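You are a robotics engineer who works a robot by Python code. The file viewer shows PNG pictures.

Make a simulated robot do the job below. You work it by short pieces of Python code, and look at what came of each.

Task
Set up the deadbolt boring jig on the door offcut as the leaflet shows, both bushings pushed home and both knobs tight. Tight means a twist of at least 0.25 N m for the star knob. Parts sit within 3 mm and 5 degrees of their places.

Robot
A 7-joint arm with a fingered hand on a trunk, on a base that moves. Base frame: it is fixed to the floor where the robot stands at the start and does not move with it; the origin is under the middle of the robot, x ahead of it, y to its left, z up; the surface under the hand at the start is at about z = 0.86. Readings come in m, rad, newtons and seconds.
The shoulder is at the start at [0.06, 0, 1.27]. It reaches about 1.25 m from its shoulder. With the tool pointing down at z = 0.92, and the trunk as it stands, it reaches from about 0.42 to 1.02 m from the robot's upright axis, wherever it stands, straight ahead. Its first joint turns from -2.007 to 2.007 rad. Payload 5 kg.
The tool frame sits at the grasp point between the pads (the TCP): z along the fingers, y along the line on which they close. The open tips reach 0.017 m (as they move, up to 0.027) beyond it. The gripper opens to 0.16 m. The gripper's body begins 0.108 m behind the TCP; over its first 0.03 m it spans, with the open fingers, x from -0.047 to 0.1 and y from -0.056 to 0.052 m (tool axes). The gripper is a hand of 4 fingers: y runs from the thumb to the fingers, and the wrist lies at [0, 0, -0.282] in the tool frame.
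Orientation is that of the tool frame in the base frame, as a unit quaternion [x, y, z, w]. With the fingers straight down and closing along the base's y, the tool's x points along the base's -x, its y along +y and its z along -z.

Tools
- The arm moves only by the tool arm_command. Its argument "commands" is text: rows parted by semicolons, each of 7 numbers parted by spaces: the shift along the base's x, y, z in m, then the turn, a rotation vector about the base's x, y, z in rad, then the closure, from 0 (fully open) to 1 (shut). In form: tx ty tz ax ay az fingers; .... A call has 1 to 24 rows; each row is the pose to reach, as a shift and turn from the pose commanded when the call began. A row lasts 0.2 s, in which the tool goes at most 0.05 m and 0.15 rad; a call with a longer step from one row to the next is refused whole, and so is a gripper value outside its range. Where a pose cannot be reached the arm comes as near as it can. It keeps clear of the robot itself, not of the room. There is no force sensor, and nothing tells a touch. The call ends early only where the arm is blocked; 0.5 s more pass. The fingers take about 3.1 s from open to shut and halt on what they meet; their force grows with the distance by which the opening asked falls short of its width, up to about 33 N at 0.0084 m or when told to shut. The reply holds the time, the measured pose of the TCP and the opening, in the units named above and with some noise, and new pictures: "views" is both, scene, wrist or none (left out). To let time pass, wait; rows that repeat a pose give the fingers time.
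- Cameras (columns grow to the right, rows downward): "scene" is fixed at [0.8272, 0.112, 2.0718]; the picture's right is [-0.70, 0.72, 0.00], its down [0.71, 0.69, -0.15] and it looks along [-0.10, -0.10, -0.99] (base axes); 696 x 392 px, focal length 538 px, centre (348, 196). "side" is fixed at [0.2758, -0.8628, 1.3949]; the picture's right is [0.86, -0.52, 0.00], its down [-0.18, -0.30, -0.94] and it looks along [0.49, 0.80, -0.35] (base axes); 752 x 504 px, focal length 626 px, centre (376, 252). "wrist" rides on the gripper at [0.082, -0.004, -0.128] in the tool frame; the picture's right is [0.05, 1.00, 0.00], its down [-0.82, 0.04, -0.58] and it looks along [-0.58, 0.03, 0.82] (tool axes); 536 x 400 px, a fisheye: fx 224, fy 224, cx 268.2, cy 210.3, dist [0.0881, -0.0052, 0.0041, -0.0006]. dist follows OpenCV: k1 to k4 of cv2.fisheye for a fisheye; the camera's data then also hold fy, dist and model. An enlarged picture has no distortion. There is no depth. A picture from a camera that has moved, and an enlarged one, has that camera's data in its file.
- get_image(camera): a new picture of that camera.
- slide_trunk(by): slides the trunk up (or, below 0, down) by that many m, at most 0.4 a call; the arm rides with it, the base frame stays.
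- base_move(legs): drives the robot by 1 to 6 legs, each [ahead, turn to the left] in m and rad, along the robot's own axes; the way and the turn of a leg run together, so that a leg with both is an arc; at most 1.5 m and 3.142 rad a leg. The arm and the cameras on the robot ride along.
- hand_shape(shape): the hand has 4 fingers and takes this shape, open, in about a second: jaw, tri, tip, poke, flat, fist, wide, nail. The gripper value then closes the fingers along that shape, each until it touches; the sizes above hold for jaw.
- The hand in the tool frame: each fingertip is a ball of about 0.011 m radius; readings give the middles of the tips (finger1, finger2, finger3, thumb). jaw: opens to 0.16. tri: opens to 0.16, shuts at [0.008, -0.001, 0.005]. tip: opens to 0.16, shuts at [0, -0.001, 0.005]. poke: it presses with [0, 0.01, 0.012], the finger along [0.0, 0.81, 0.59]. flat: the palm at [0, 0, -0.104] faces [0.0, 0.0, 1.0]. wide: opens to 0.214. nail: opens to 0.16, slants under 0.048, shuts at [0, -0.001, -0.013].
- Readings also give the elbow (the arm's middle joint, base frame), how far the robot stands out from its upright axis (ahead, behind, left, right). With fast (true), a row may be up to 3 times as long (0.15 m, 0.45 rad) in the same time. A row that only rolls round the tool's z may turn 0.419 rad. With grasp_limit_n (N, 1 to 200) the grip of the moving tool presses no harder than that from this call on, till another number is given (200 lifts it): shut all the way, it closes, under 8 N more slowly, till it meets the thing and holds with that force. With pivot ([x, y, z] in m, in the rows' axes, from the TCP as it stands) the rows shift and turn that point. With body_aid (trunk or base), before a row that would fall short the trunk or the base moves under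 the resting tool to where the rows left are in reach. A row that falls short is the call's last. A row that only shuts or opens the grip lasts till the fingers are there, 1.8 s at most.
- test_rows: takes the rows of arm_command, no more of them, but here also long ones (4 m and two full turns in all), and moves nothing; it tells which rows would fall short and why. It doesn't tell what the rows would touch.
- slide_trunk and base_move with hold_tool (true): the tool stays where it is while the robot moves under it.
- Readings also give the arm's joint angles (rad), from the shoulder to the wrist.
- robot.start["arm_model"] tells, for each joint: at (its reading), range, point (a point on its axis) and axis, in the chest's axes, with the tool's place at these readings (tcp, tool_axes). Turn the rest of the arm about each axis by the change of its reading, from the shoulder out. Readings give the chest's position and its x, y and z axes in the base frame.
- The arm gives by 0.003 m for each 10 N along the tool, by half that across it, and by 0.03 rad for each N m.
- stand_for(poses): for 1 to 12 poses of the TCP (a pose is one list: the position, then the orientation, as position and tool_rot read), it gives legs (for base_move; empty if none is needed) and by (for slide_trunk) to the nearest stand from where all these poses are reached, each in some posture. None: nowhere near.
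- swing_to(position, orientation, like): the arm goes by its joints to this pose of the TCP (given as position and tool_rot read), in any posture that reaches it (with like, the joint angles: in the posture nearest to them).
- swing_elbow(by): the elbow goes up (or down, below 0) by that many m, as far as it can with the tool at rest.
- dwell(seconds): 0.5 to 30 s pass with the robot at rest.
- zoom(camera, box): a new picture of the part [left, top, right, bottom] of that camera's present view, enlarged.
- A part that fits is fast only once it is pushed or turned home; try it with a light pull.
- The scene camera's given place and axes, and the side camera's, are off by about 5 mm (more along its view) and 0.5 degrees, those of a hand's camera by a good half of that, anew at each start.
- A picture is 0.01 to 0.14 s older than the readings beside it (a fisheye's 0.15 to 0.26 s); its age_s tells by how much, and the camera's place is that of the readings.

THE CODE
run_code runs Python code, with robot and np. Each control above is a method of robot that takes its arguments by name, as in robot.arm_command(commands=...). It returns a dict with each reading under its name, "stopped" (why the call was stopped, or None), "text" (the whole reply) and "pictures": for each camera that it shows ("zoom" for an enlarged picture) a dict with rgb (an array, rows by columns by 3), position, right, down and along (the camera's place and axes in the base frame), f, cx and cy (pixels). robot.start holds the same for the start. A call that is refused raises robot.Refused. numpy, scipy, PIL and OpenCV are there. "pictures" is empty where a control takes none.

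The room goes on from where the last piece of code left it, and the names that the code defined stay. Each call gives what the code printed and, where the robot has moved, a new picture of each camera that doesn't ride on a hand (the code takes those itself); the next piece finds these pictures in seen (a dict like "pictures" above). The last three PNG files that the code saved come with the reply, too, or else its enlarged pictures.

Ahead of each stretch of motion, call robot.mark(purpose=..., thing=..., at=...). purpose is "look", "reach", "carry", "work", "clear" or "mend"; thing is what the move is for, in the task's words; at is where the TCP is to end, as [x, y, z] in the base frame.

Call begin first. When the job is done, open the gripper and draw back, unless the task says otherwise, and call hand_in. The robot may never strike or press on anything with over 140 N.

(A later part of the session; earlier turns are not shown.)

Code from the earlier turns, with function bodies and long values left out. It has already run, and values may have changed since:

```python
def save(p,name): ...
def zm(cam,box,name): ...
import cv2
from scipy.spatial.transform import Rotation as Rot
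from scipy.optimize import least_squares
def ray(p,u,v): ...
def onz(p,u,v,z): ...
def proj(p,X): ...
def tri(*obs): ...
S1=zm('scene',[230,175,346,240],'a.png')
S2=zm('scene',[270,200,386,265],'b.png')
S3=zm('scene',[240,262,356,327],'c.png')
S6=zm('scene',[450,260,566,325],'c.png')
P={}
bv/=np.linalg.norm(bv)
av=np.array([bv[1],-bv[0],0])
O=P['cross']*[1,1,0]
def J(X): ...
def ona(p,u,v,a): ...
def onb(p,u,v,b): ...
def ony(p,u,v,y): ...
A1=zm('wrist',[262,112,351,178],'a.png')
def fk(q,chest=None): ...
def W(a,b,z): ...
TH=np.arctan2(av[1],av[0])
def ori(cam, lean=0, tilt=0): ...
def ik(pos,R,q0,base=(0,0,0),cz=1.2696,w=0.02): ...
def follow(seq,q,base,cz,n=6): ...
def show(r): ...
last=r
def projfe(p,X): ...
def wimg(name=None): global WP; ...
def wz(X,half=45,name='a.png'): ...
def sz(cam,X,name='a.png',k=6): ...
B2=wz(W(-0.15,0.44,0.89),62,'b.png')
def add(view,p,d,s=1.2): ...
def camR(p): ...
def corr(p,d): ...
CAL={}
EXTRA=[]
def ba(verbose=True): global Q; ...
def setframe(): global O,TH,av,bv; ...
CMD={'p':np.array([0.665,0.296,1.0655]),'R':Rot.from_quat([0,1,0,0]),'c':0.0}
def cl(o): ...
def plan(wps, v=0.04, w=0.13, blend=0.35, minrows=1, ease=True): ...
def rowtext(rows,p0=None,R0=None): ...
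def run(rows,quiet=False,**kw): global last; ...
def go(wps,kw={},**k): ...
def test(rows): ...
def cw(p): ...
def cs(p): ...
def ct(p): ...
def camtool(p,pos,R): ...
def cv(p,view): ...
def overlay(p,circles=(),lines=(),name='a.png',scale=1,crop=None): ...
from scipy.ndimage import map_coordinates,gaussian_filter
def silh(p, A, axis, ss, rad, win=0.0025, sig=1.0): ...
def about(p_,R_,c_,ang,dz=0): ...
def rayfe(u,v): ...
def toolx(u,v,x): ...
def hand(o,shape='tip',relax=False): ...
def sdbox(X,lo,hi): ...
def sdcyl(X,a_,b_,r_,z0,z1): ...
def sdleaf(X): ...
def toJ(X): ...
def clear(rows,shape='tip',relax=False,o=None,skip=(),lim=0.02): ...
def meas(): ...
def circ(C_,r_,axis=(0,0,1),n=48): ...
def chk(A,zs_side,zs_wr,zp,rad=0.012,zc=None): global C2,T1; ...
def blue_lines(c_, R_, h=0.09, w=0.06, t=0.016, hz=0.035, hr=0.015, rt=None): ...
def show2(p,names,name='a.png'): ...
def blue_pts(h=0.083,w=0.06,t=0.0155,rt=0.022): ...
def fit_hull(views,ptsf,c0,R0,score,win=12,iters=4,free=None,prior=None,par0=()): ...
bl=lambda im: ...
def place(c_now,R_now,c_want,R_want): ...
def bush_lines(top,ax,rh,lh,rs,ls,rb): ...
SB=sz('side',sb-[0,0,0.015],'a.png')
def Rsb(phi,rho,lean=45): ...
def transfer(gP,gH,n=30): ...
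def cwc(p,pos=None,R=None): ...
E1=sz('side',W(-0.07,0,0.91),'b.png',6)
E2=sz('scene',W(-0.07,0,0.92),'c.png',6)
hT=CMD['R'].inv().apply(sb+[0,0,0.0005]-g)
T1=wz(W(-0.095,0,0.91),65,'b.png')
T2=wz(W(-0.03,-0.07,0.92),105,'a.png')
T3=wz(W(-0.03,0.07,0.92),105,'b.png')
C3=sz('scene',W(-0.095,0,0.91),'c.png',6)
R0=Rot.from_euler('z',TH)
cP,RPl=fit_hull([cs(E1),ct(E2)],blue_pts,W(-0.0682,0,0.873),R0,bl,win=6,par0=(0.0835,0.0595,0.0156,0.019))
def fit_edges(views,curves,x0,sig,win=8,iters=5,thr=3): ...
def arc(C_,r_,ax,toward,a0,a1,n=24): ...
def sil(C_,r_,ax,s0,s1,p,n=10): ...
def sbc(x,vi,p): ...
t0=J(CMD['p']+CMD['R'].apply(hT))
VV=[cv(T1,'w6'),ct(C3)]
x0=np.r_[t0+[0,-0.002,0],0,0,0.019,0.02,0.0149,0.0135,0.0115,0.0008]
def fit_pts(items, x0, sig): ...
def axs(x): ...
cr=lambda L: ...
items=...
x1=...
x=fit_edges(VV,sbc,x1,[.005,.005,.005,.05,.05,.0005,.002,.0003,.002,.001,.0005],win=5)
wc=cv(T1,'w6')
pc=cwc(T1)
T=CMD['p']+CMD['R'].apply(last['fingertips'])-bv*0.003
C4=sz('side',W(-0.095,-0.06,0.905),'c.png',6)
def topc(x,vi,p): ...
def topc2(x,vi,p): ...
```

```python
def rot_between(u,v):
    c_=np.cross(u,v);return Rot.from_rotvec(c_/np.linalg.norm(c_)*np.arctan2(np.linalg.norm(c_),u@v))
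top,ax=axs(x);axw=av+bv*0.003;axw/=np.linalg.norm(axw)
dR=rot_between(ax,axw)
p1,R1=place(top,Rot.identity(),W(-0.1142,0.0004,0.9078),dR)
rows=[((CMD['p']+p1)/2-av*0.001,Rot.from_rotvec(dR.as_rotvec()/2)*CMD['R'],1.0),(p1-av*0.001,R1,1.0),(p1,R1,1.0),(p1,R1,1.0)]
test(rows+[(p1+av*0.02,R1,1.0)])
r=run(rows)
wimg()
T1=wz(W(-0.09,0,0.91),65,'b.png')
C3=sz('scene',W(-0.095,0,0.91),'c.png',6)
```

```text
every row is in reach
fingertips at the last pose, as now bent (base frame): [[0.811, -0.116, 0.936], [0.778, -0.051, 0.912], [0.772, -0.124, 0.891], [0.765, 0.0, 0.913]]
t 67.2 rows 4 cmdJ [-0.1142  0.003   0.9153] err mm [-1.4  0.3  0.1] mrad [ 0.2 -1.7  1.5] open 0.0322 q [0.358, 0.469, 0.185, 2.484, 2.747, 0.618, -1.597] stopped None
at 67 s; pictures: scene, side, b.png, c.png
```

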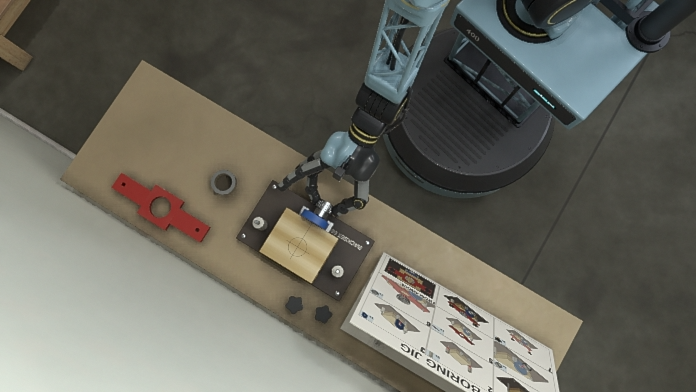

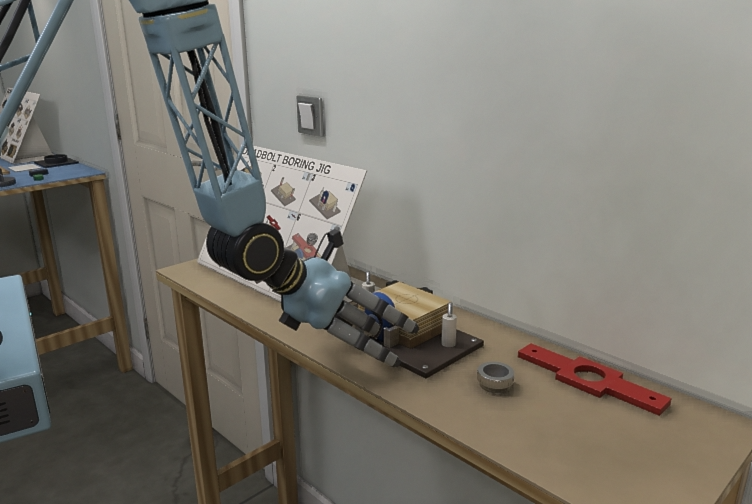

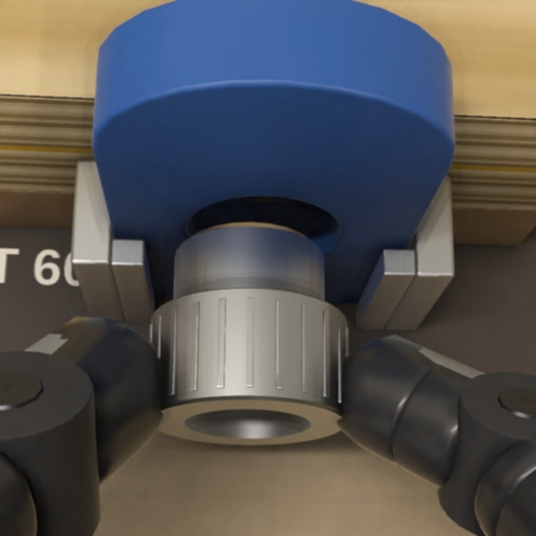

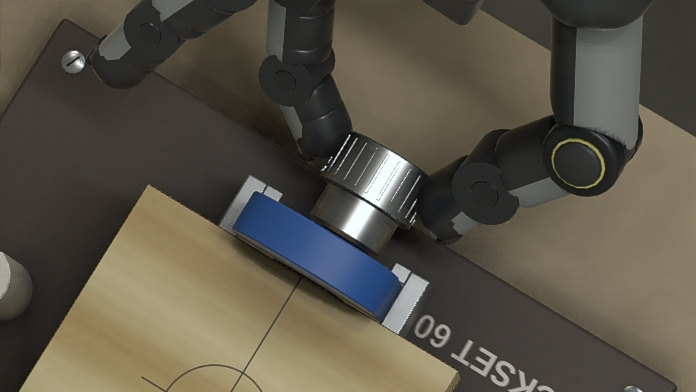

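```python
def ortho(p,X,ha,hb,res=0.00025):
    A_,B_=np.meshgrid(np.arange(-ha,ha+1e-9,res),np.arange(-hb,hb+1e-9,res),indexing='ij')
    uv=proj(p,X+A_.reshape(-1,1)*av+B_.reshape(-1,1)*bv);g_=p['rgb'].astype(np.float32).mean(2)
    ok=(uv.min()>0)&(uv[:,0].max()<g_.shape[1])&(uv[:,1].max()<g_.shape[0])
    return map_coordinates(g_,[uv[:,1]-.5,uv[:,0]-.5],order=1,mode='nearest').reshape(A_.shape).astype(np.float32),ok
def prep(im,kind):
    im=np.log(im+20)
    if kind=='hp': return gaussian_filter(im,1.2)-gaussian_filter(im,5)
    if kind=='raw': return gaussian_filter(im,2)
    gx,gy=np.gradient(gaussian_filter(im,1.2));return np.sqrt(np.hypot(gx,gy)).astype(np.float32)
FE={'cross':(Q['cross'],0.012,0.012,'hp',S2),'text':(W(-0.078,0.078,0.8725),0.008,0.022,'hp',S2),
    'screw_fl':(Q['screw_fl'],0.006,0.006,'raw',S2),'screw_fr':(Q['screw_fr'],0.006,0.006,'raw',S1),'screw_br':(Q['screw_br'],0.006,0.006,'raw',S1),'screw_bl':(Q['screw_bl'],0.006,0.006,'raw',S3),
    'circL':(W(0,0.02,0.9251),0.008,0.008,'hp',S2),'circR':(W(0,-0.02,0.9251),0.008,0.008,'hp',S2),'circB':(W(0.02,0,0.9251),0.008,0.008,'hp',S2),'circF':(W(-0.02,0,0.9251),0.008,0.008,'hp',S2)}
def register(names,manual=(),verbose=True):
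    obs=list(manual)
    for n in names:
        X,ha,hb,kind,ref=FE[n]
        u,v=projfe(WP,X)[0]
        if not(30<u<506 and 25<v<375): continue
        z=robot.zoom(camera='wrist',box=[int(max(0,u-42)),int(max(0,v-42)),int(min(536,u+42)),int(min(400,v+42))])['pictures']['zoom']
        t,_=ortho(ct(ref),X,ha,hb);im,ok=ortho(cw(z),X,ha+0.006,hb+0.006)
        m=cv2.matchTemplate(prep(im,kind),prep(t,kind),cv2.TM_CCOEFF_NORMED);i,j=np.unravel_index(np.argmax(m),m.shape)
        if m[i,j]<0.55 or min(i,j)==0 or i==m.shape[0]-1 or j==m.shape[1]-1:
            if verbose: print(n,'no match',round(float(m[i,j]),2))
            continue
        di=0.5*(m[i-1,j]-m[i+1,j])/(m[i-1,j]-2*m[i,j]+m[i+1,j]);dj=0.5*(m[i,j-1]-m[i,j+1])/(m[i,j-1]-2*m[i,j]+m[i,j+1])
        off=(np.array([i+di,j+dj])-(np.array(m.shape)-1)/2)*0.00025
        obs.append((n,X,z,proj(cw(z),X+av*off[0]+bv*off[1])[0]))
    def f(d):
        r=[]
        for n,X,z,uv in obs:
            q=corr(z,CAL['mount']+d);o,dd=ray(q,*uv);e=X-o;e=e-dd*(e@dd);r+=list(e/0.00015)
        return np.r_[r,d/np.r_[[.0015]*3,[.003]*3]]
    s=least_squares(f,np.zeros(6),x_scale=0.001,loss='soft_l1',f_scale=1.5)
    if verbose: print('reg',s.x*1000,{o[0]:round(float(np.linalg.norm(e))*0.15,2) for o,e in zip(obs,s.fun[:-6].reshape(-1,3))})
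    CAL['wnow']=s.x
def cn(p): return cv(p,'wnow')
register(['cross','text','screw_fl','screw_fr','circL','circR','circB'])
VV=[cn(T1),ct(C3)]
xp=x.copy();xp[:5]=[-0.115,0.003,0.908,0.003,0]
SIG=[.005,.005,.005,.05,.05]+[.00003]*6
x2=fit_edges(VV,sbc,xp,SIG,win=8);print(x2)
overlay(VV[0],lines=[(L,'red') for L in sbc(x2,0,VV[0])]+[(circ(cP+RPl.apply([-0.0078,0,0.035]),0.0158,av),'yellow')],name='a.png',scale=3,crop=(130,170,390,470))
overlay(VV[1],lines=[(L,'red') for L in sbc(x2,1,VV[1])],name='b.png',scale=4,crop=(290,110,440,270))
```

```text
reg [ 0.2773 -0.4737 -0.206  -1.6513 -0.3423 -1.7689] {'cross': 0.07, 'text': 0.09, 'screw_fl': 0.08, 'screw_fr': 0.19, 'circL': 0.1, 'circR': 0.11, 'circB': 0.01}
n 252 med 0.23664779684634585
[-0.115   0.0031  0.9069  0.0041 -0.0033  0.0187  0.0198  0.0148  0.0137  0.0119  0.0003]
at 67 s; pictures: a.png, b.png
```

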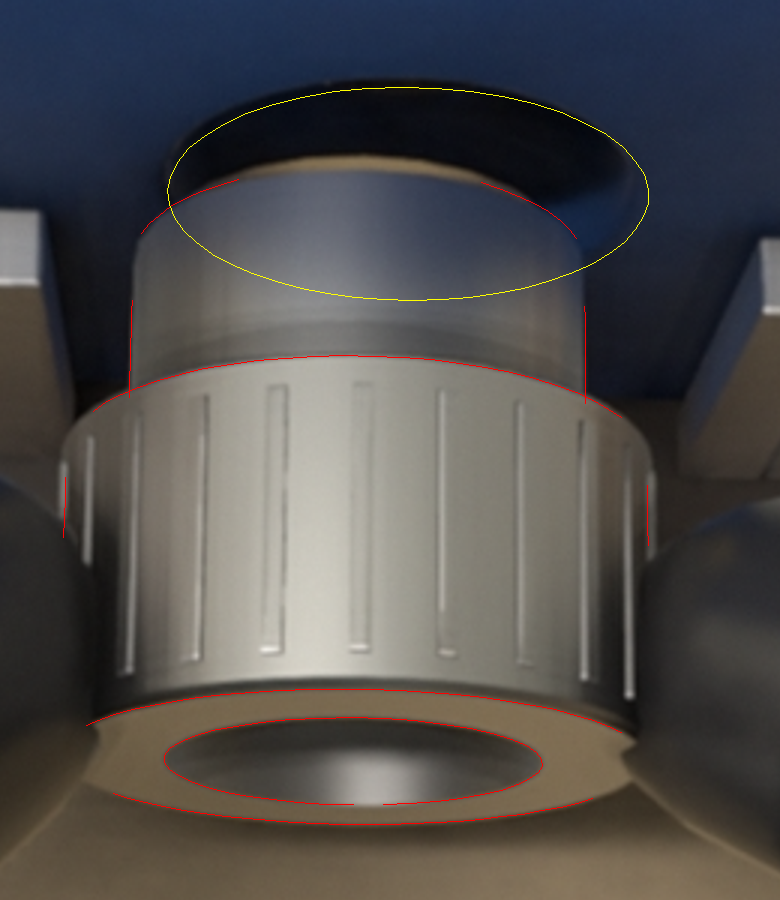

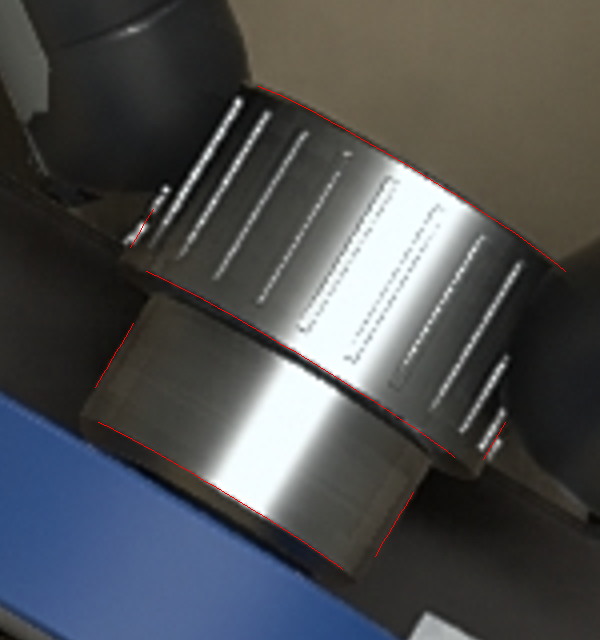

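```python
p1=CMD['p']-bv*0.0025+[0,0,0.0008];R1=CMD['R']
r=run([(p1+av*d_,R1,1.0) for d_ in (0,0.001,0.002,0.004,0.006,0.008,0.008)])
def look_sb(xp):
    global T1,C3,VV
    wimg();T1=wz(W(-0.09,0,0.91),65,'b.png');C3=sz('scene',W(-0.09,0,0.91),'c.png',6)
    register(['cross','text','screw_fl','screw_fr','circL','circR','circB'])
    VV=[cn(T1),ct(C3)]
    def cur(x,vi,p):
        L=sbc(x,vi,p);return [L[i] for i in ((2,3,4,5,8,9) if vi==0 else (2,3,5,6))]
    x2=fit_edges(VV,cur,xp,SIG,win=8);print(x2[:5])
    overlay(VV[0],lines=[(L,'red') for L in cur(x2,0,VV[0])],name='b.png')
    return x2
xp=x2.copy();xp[:3]=[-0.107,0.0006,0.9077]
x3=look_sb(xp)
```

```text
t 68.6 rows 7 cmdJ [-0.1062  0.0005  0.9161] err mm [ 1.1 -0.1 -0. ] mrad [-0.8  0.   3.4] open 0.0322 q [0.353, 0.473, 0.185, 2.463, 2.744, 0.6, -1.588] stopped None
reg [-0.066   1.1054 -0.069  -3.1173 -1.2643 -0.8481] {'cross': 0.08, 'text': 0.1, 'screw_fl': 0.09, 'screw_fr': 0.18, 'circL': 0.13, 'circR': 0.11, 'circB': 0.03}
n 173 med 0.24429769992205985
[-0.107   0.0006  0.9058  0.003  -0.011 ]
at 69 s; pictures: scene, side, c.png, b.png
```

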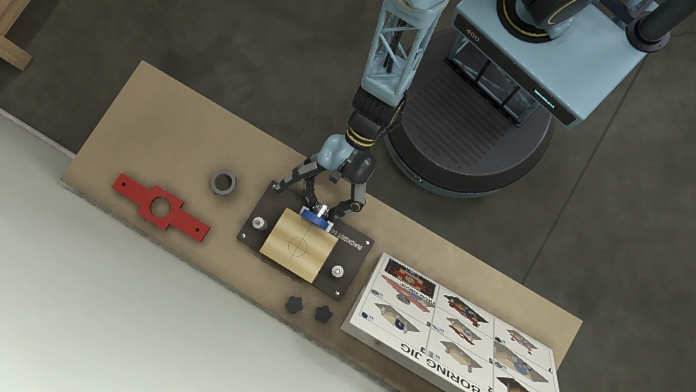

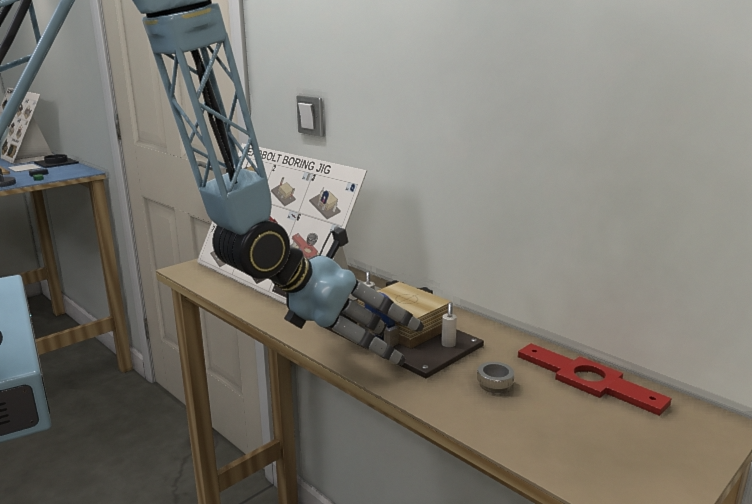

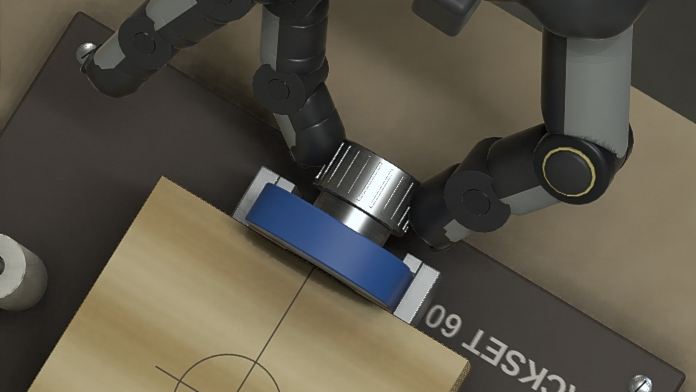

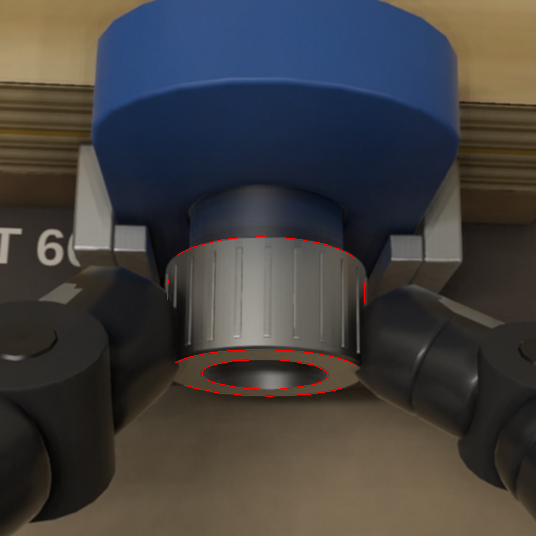

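```python
p1=CMD['p'].copy()
robot.mark(purpose='work',thing='small bushing, push home',at=list(p1+av*0.0105))
r=run([(p1+av*d_,R1,1.0) for d_ in (0.002,0.004,0.0055,0.007,0.007)]);print(r['fingertips'])
xp=x3.copy();xp[:3]=[-0.1005,0.0006,0.9065]
x4=look_sb(xp)
```

```text
t 69.8 rows 5 cmdJ [-0.0992  0.0005  0.9161] err mm [-0.2 -0.6  1. ] mrad [-0.8  0.   3.4] open 0.0319 q [0.346, 0.475, 0.185, 2.449, 2.747, 0.59, -1.583] stopped None
[[0.0296, 0.0961, 0.0043], [0.0002, 0.0252, 0.0059], [-0.0304, 0.0938, 0.0045], [0.0001, -0.0282, 0.0034]]
reg [ 1.7571 -0.0517 -0.4696 -2.3021 -0.4252 -0.0177] {'cross': 0.09, 'text': 0.09, 'screw_fl': 0.13, 'screw_fr': 0.21, 'circL': 0.1, 'circR': 0.1, 'circB': 0.06}
n 171 med 0.21988526359867747
[-0.0999  0.0006  0.9068  0.0056 -0.0261]
at 70 s; pictures: scene, side, c.png, b.png
```

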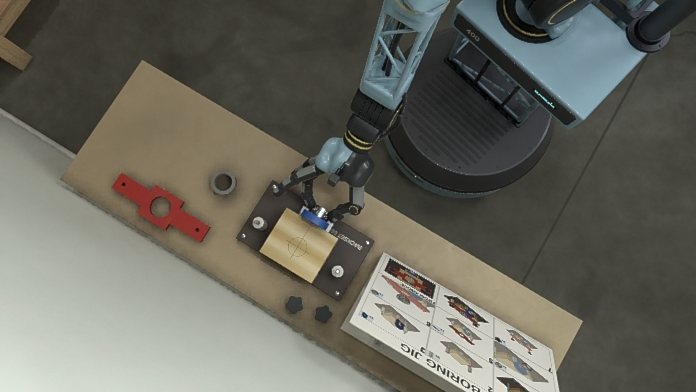

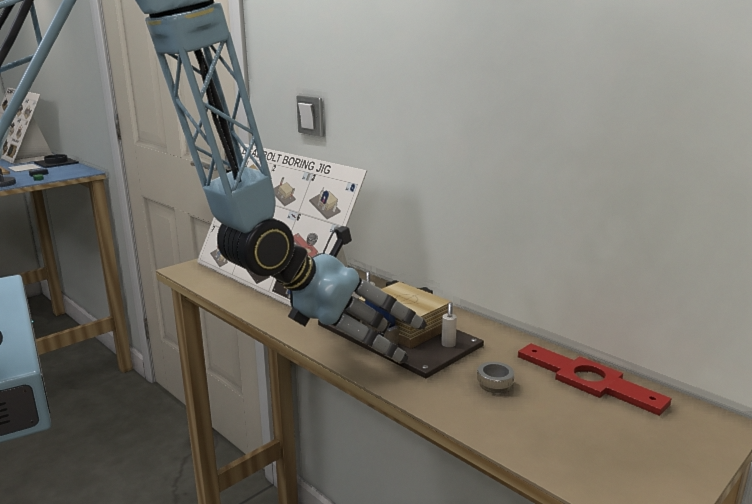

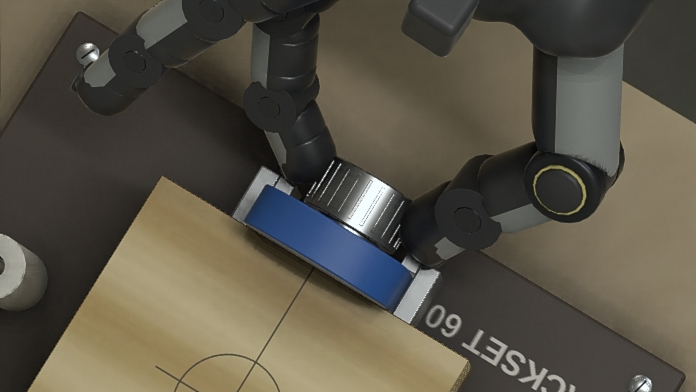

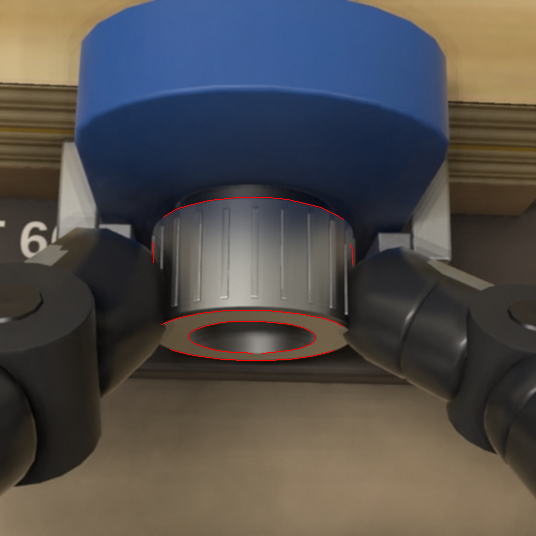

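```python
p1=CMD['p'].copy();c46=cl(0.046)
R2=R1*Rot.from_euler('x',np.radians(1.4))
ballc=np.array([0,-0.001,0.0047])
print('ball mid now',J(p1+R1.apply(ballc)))
pre=W(-0.1185,0.0,0.9085)-R2.apply(ballc)
robot.mark(purpose='work',thing='small bushing, press home with the fingertips',at=list(pre+av*0.015))
rows=[(p1,R1,c46),(p1-av*0.008,R1,c46),(p1-av*0.018-[0,0,0.001],R2,c46),(pre,R2,cl(0.04)),(pre,R2,cl(0.007))]
r=run(rows);print(r['fingertips'])
xp=x4.copy()
x5=look_sb(xp)
```

```text
ball mid now [-0.0957  0.0013  0.9129]
t 73.3 rows 5 cmdJ [-0.122  -0.001   0.9117] err mm [-0.4  1.6  1.2] mrad [2.3 0.3 0.6] open 0.0074 q [0.405, 0.475, 0.202, 2.489, 2.677, 0.621, -1.567] stopped None
[[0.0312, 0.1175, -0.0085], [0.0, 0.0065, 0.0032], [-0.0302, 0.1163, -0.0074], [0.0, -0.0126, 0.0022]]
reg [ 0.3818 -0.8119 -0.4613 -2.6423 -0.7951 -1.9165] {'cross': 0.11, 'text': 0.12, 'screw_fl': 0.09, 'screw_fr': 0.23, 'circL': 0.09, 'circR': 0.09, 'circB': 0.06}
n 170 med 0.4130875286529714
[-0.1001  0.0006  0.907   0.0084  0.0526]
at 73 s; pictures: scene, side, c.png, b.png
```

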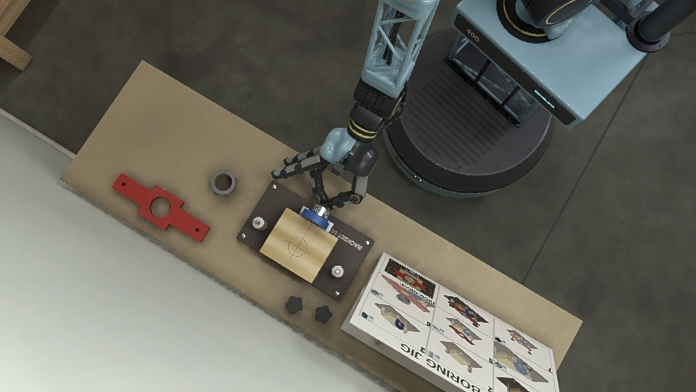

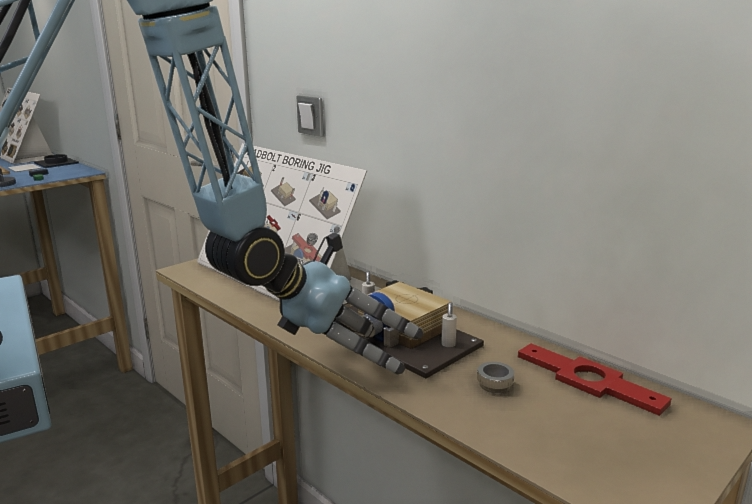

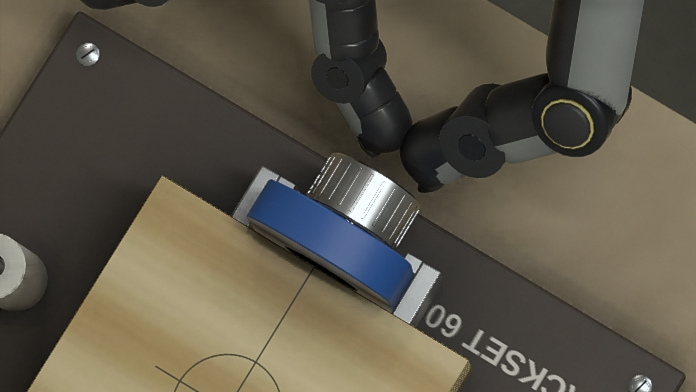

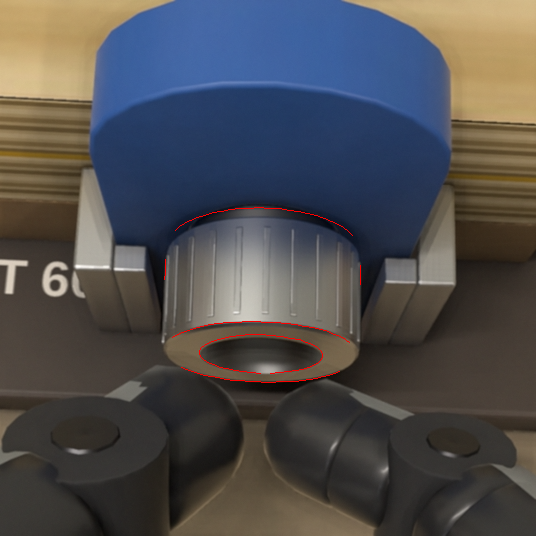

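```python
p1=CMD['p']-bv*0.001-[0,0,0.0007];c7=CMD['c']
r=run([(p1+av*d_,R2,c7) for d_ in (0.004,0.007,0.009,0.011,0.013,0.015,0.016,0.016)]);print(r['fingertips'])
xp=x4.copy();xp[:5]=[-0.0965,0.0006,0.907,0,0]
x6=look_sb(xp)
```

```text
t 75.4 rows 8 cmdJ [-0.106 -0.002  0.911] err mm [-9.5 -0.9  0.3] mrad [ 2.7 10.4 12.3] open 0.007 q [0.405, 0.48, 0.208, 2.466, 2.655, 0.592, -1.55] stopped None
[[0.0298, 0.1237, -0.0151], [-0.0003, 0.0143, 0.0061], [-0.03, 0.1251, -0.0146], [0.0, -0.0143, 0.004]]
reg [-0.2949 -0.2408  0.881  -3.4513 -1.4514  0.0282] {'cross': 0.1, 'text': 0.08, 'screw_fl': 0.14, 'screw_fr': 0.2, 'circL': 0.13, 'circR': 0.11, 'circB': 0.01}
n 162 med 0.24311306721621417
[-0.0968  0.0007  0.9105 -0.0057 -0.0142]
at 75 s; pictures: scene, side, c.png, b.png
```

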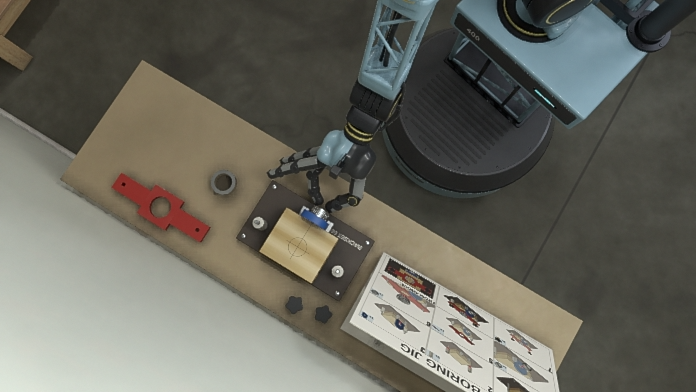

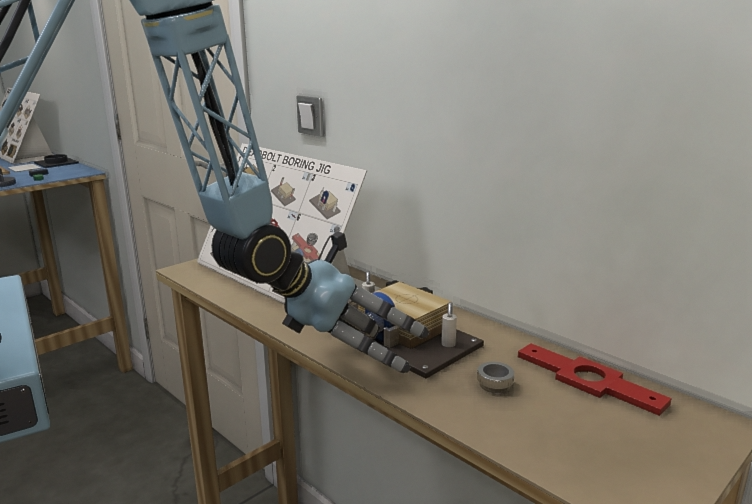

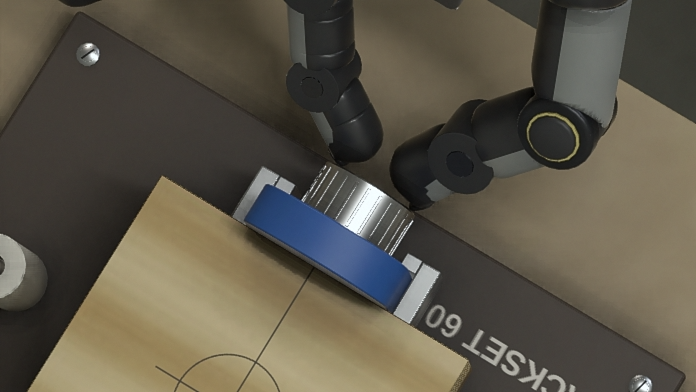

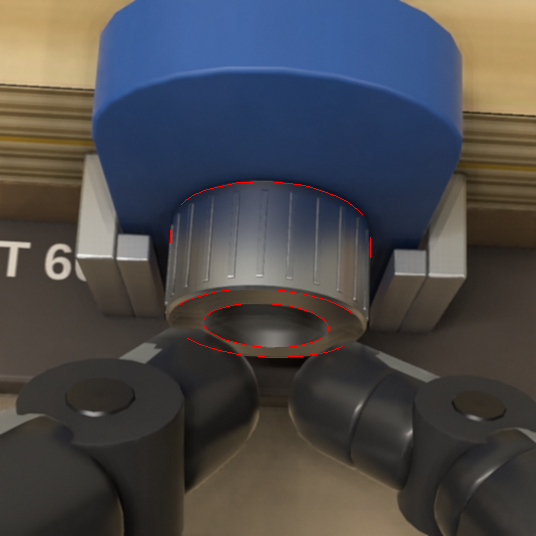

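```python
Z1=wz(W(-0.08,0,0.915),34,'a.png')
Z2=sz('scene',W(-0.08,0,0.915),'b.png',10)
Z3=sz('side',W(-0.07,0,0.935),'c.png',6)
overlay(cs(Z3),lines=blue_lines(W(-0.0677,0.0004,0.8727),R0,h=0.0836,t=0.0156,rt=0.02),name='c.png')
hc=W(-0.0755,0.0006,0.9077)
overlay(cn(Z1),lines=[(arc(hc,0.0187,av,[0,0,1],-80,80),'red'),(arc(hc-av*0.02,0.0119,av,[0,0,1],-180,180),'red')],name='a.png',scale=2)
```

```text
at 75 s; pictures: b.png, c.png, a.png
```

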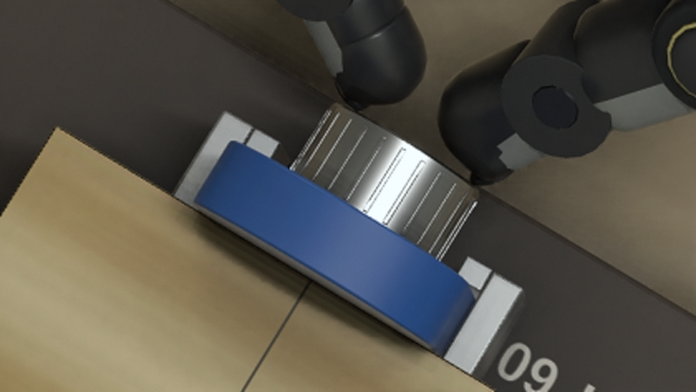

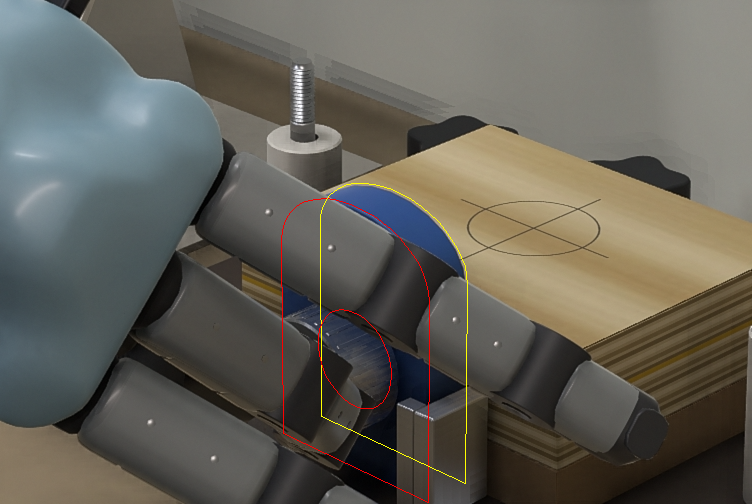

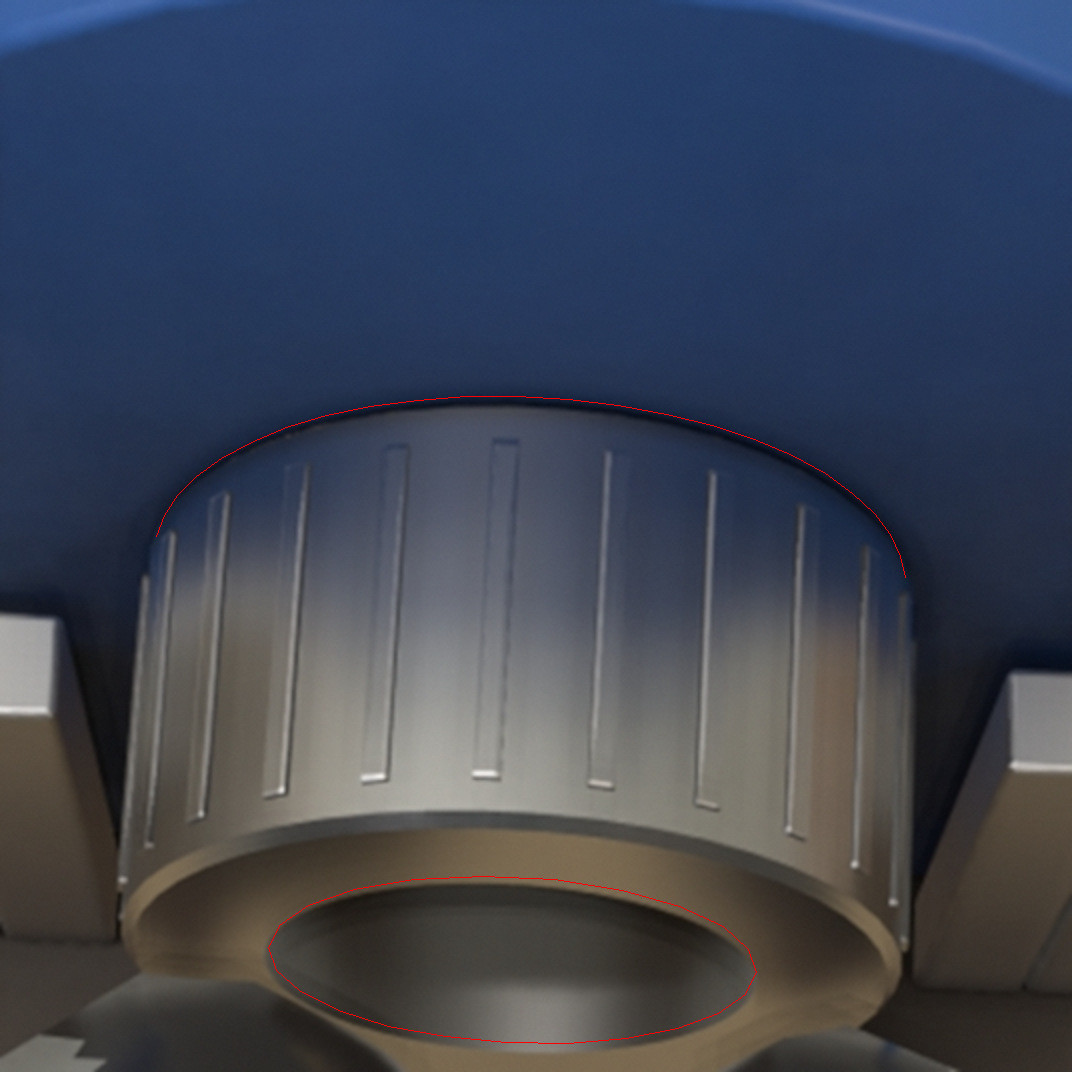

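```python
c48=cl(0.048)
pb=CMD['p']-av*0.0135+[0,0,0.001]
pg=W(-0.0925,-0.0005,0.9167)-R1.apply(ballc)
robot.mark(purpose='work',thing='small bushing, light pull to check the fit',at=list(pg-av*0.008))
rows=[(CMD['p']-av*0.007,R2,c7),(pb,R2,c7),(pb+[0,0,0.003],R1,cl(0.017)),(pb+[0,0,0.006],R1,cl(0.027)),(pb+[0,0,0.008],R1,cl(0.037)),(pb+[0,0,0.009]+av*0.001,R1,c48),(pg-av*0.014,R1,c48),(pg-av*0.005,R1,c48),(pg,R1,c48),(pg,R1,1.0)]
print([np.round(J(a_+b_.apply(ballc)),4) for a_,b_,c_ in rows])
r=run(rows,grasp_limit_n=3);print(r['fingertips'])
wimg();Z1=wz(W(-0.085,0,0.912),60,'a.png');Z2=sz('scene',W(-0.08,0,0.915),'b.png',8)
```

```text
[array([-0.1095, -0.001 ,  0.9078]), array([-0.116 , -0.001 ,  0.9088]), array([-0.116 , -0.0011,  0.9118]), array([-0.116 , -0.0011,  0.9148]), array([-0.116 , -0.0011,  0.9168]), array([-0.115 , -0.0011,  0.9178]), array([-0.1065, -0.0005,  0.9167]), array([-0.0975, -0.0005,  0.9167]), array([-0.0925, -0.0005,  0.9167]), array([-0.0925, -0.0005,  0.9167])]
t 82.7 rows 10 cmdJ [-0.096  -0.0014  0.9199] err mm [0.1 0.2 1. ] mrad [ 0.8  0.2 -0.2] open 0.0361 q [0.36, 0.469, 0.204, 2.442, 2.754, 0.572, -1.587] stopped None
[[0.0296, 0.1105, -0.0049], [-0.0009, 0.0225, 0.006], [-0.0298, 0.1101, -0.0034], [0.0005, -0.0353, 0.0034]]
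at 84 s; pictures: scene, side, a.png, b.png
```

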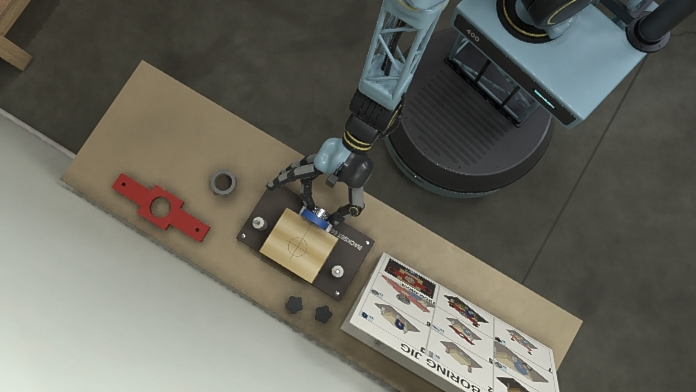

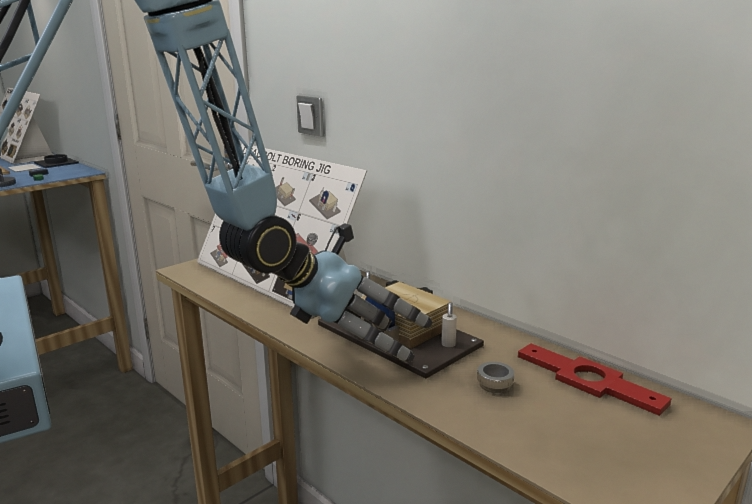

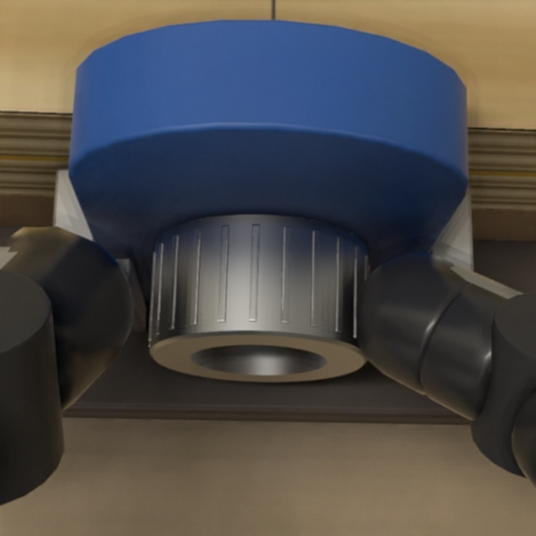

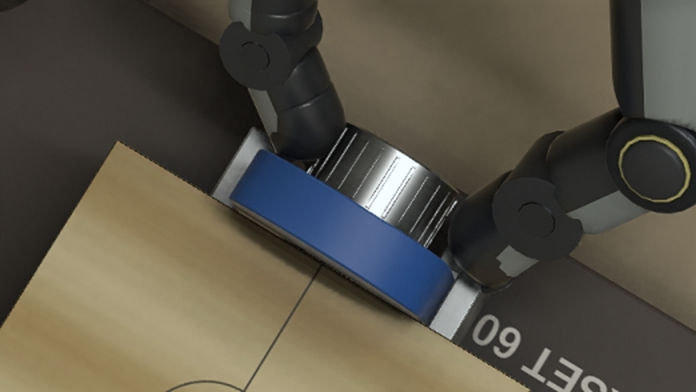

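```python
pg2=pg-av*0.0012+[0,0,0.001]-bv*0.001
r=run([(pg2,R1,1.0)]*4,grasp_limit_n=4);print(r['fingertips'])
wimg();Z1=wz(W(-0.085,0,0.912),60,'a.png')
```

```text
t 86.6 rows 4 cmdJ [-0.0972 -0.0024  0.9209] err mm [0.3 0.6 0.6] mrad [-2.6 -2.  -1.9] open 0.0316 q [0.361, 0.466, 0.202, 2.443, 2.752, 0.571, -1.585] stopped None
[[0.0305, 0.1097, -0.0026], [0.0004, 0.0211, 0.0056], [-0.03, 0.1096, -0.0037], [-0.0005, -0.0318, 0.0041]]
at 87 s; pictures: scene, side, a.png
```

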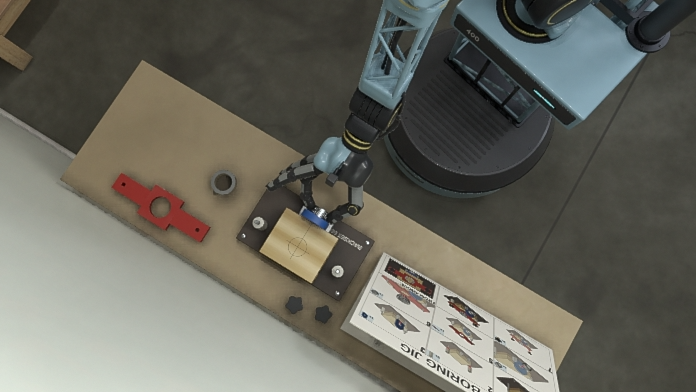

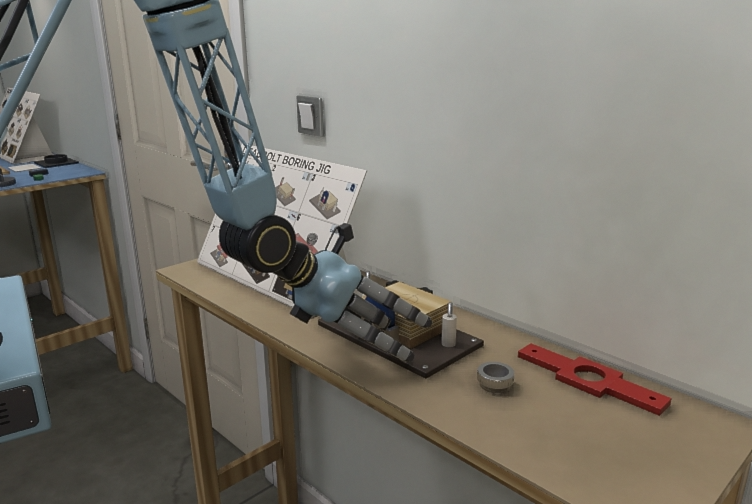

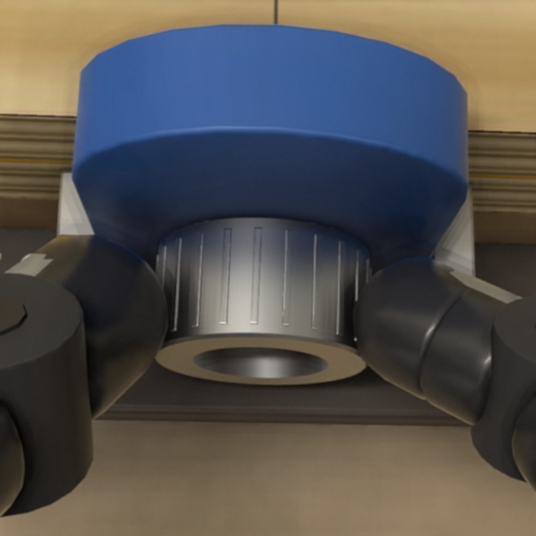

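```python
r=run([(pg2-av*d_,R1,1.0) for d_ in (0.002,0.004,0.006,0.006)]);print(r['fingertips'])
wimg();register(['cross','text','screw_fl','screw_fr','circL','circR','circB'])
Z1=wz(W(-0.085,0,0.912),50,'a.png')
overlay(cn(Z1),lines=[(arc(hc-av*0.0004,0.0187,av,[0,0,1],-80,80),'red'),(arc(hc-av*0.0204,0.0119,av,[0,0,1],-180,180),'red')],name='a.png')
Z2=sz('scene',W(-0.08,0,0.915),'b.png',8)
```

```text
t 87.8 rows 4 cmdJ [-0.1032 -0.0024  0.9209] err mm [ 0.1 -0.1  2.2] mrad [ 1.2 -3.5 -0.3] open 0.0288 q [0.368, 0.459, 0.201, 2.456, 2.74, 0.579, -1.581] stopped None
[[0.0299, 0.1056, -0.0019], [0.0, 0.0199, 0.0063], [-0.0297, 0.106, -0.0009], [0.0001, -0.0309, 0.004]]
reg [ 0.2741 -0.8812  0.4618 -1.9756  0.4397 -0.8186] {'cross': 0.12, 'text': 0.13, 'screw_fl': 0.09, 'screw_fr': 0.2, 'circL': 0.11, 'circR': 0.03, 'circB': 0.05}
at 88 s; pictures: scene, side, a.png, b.png
```

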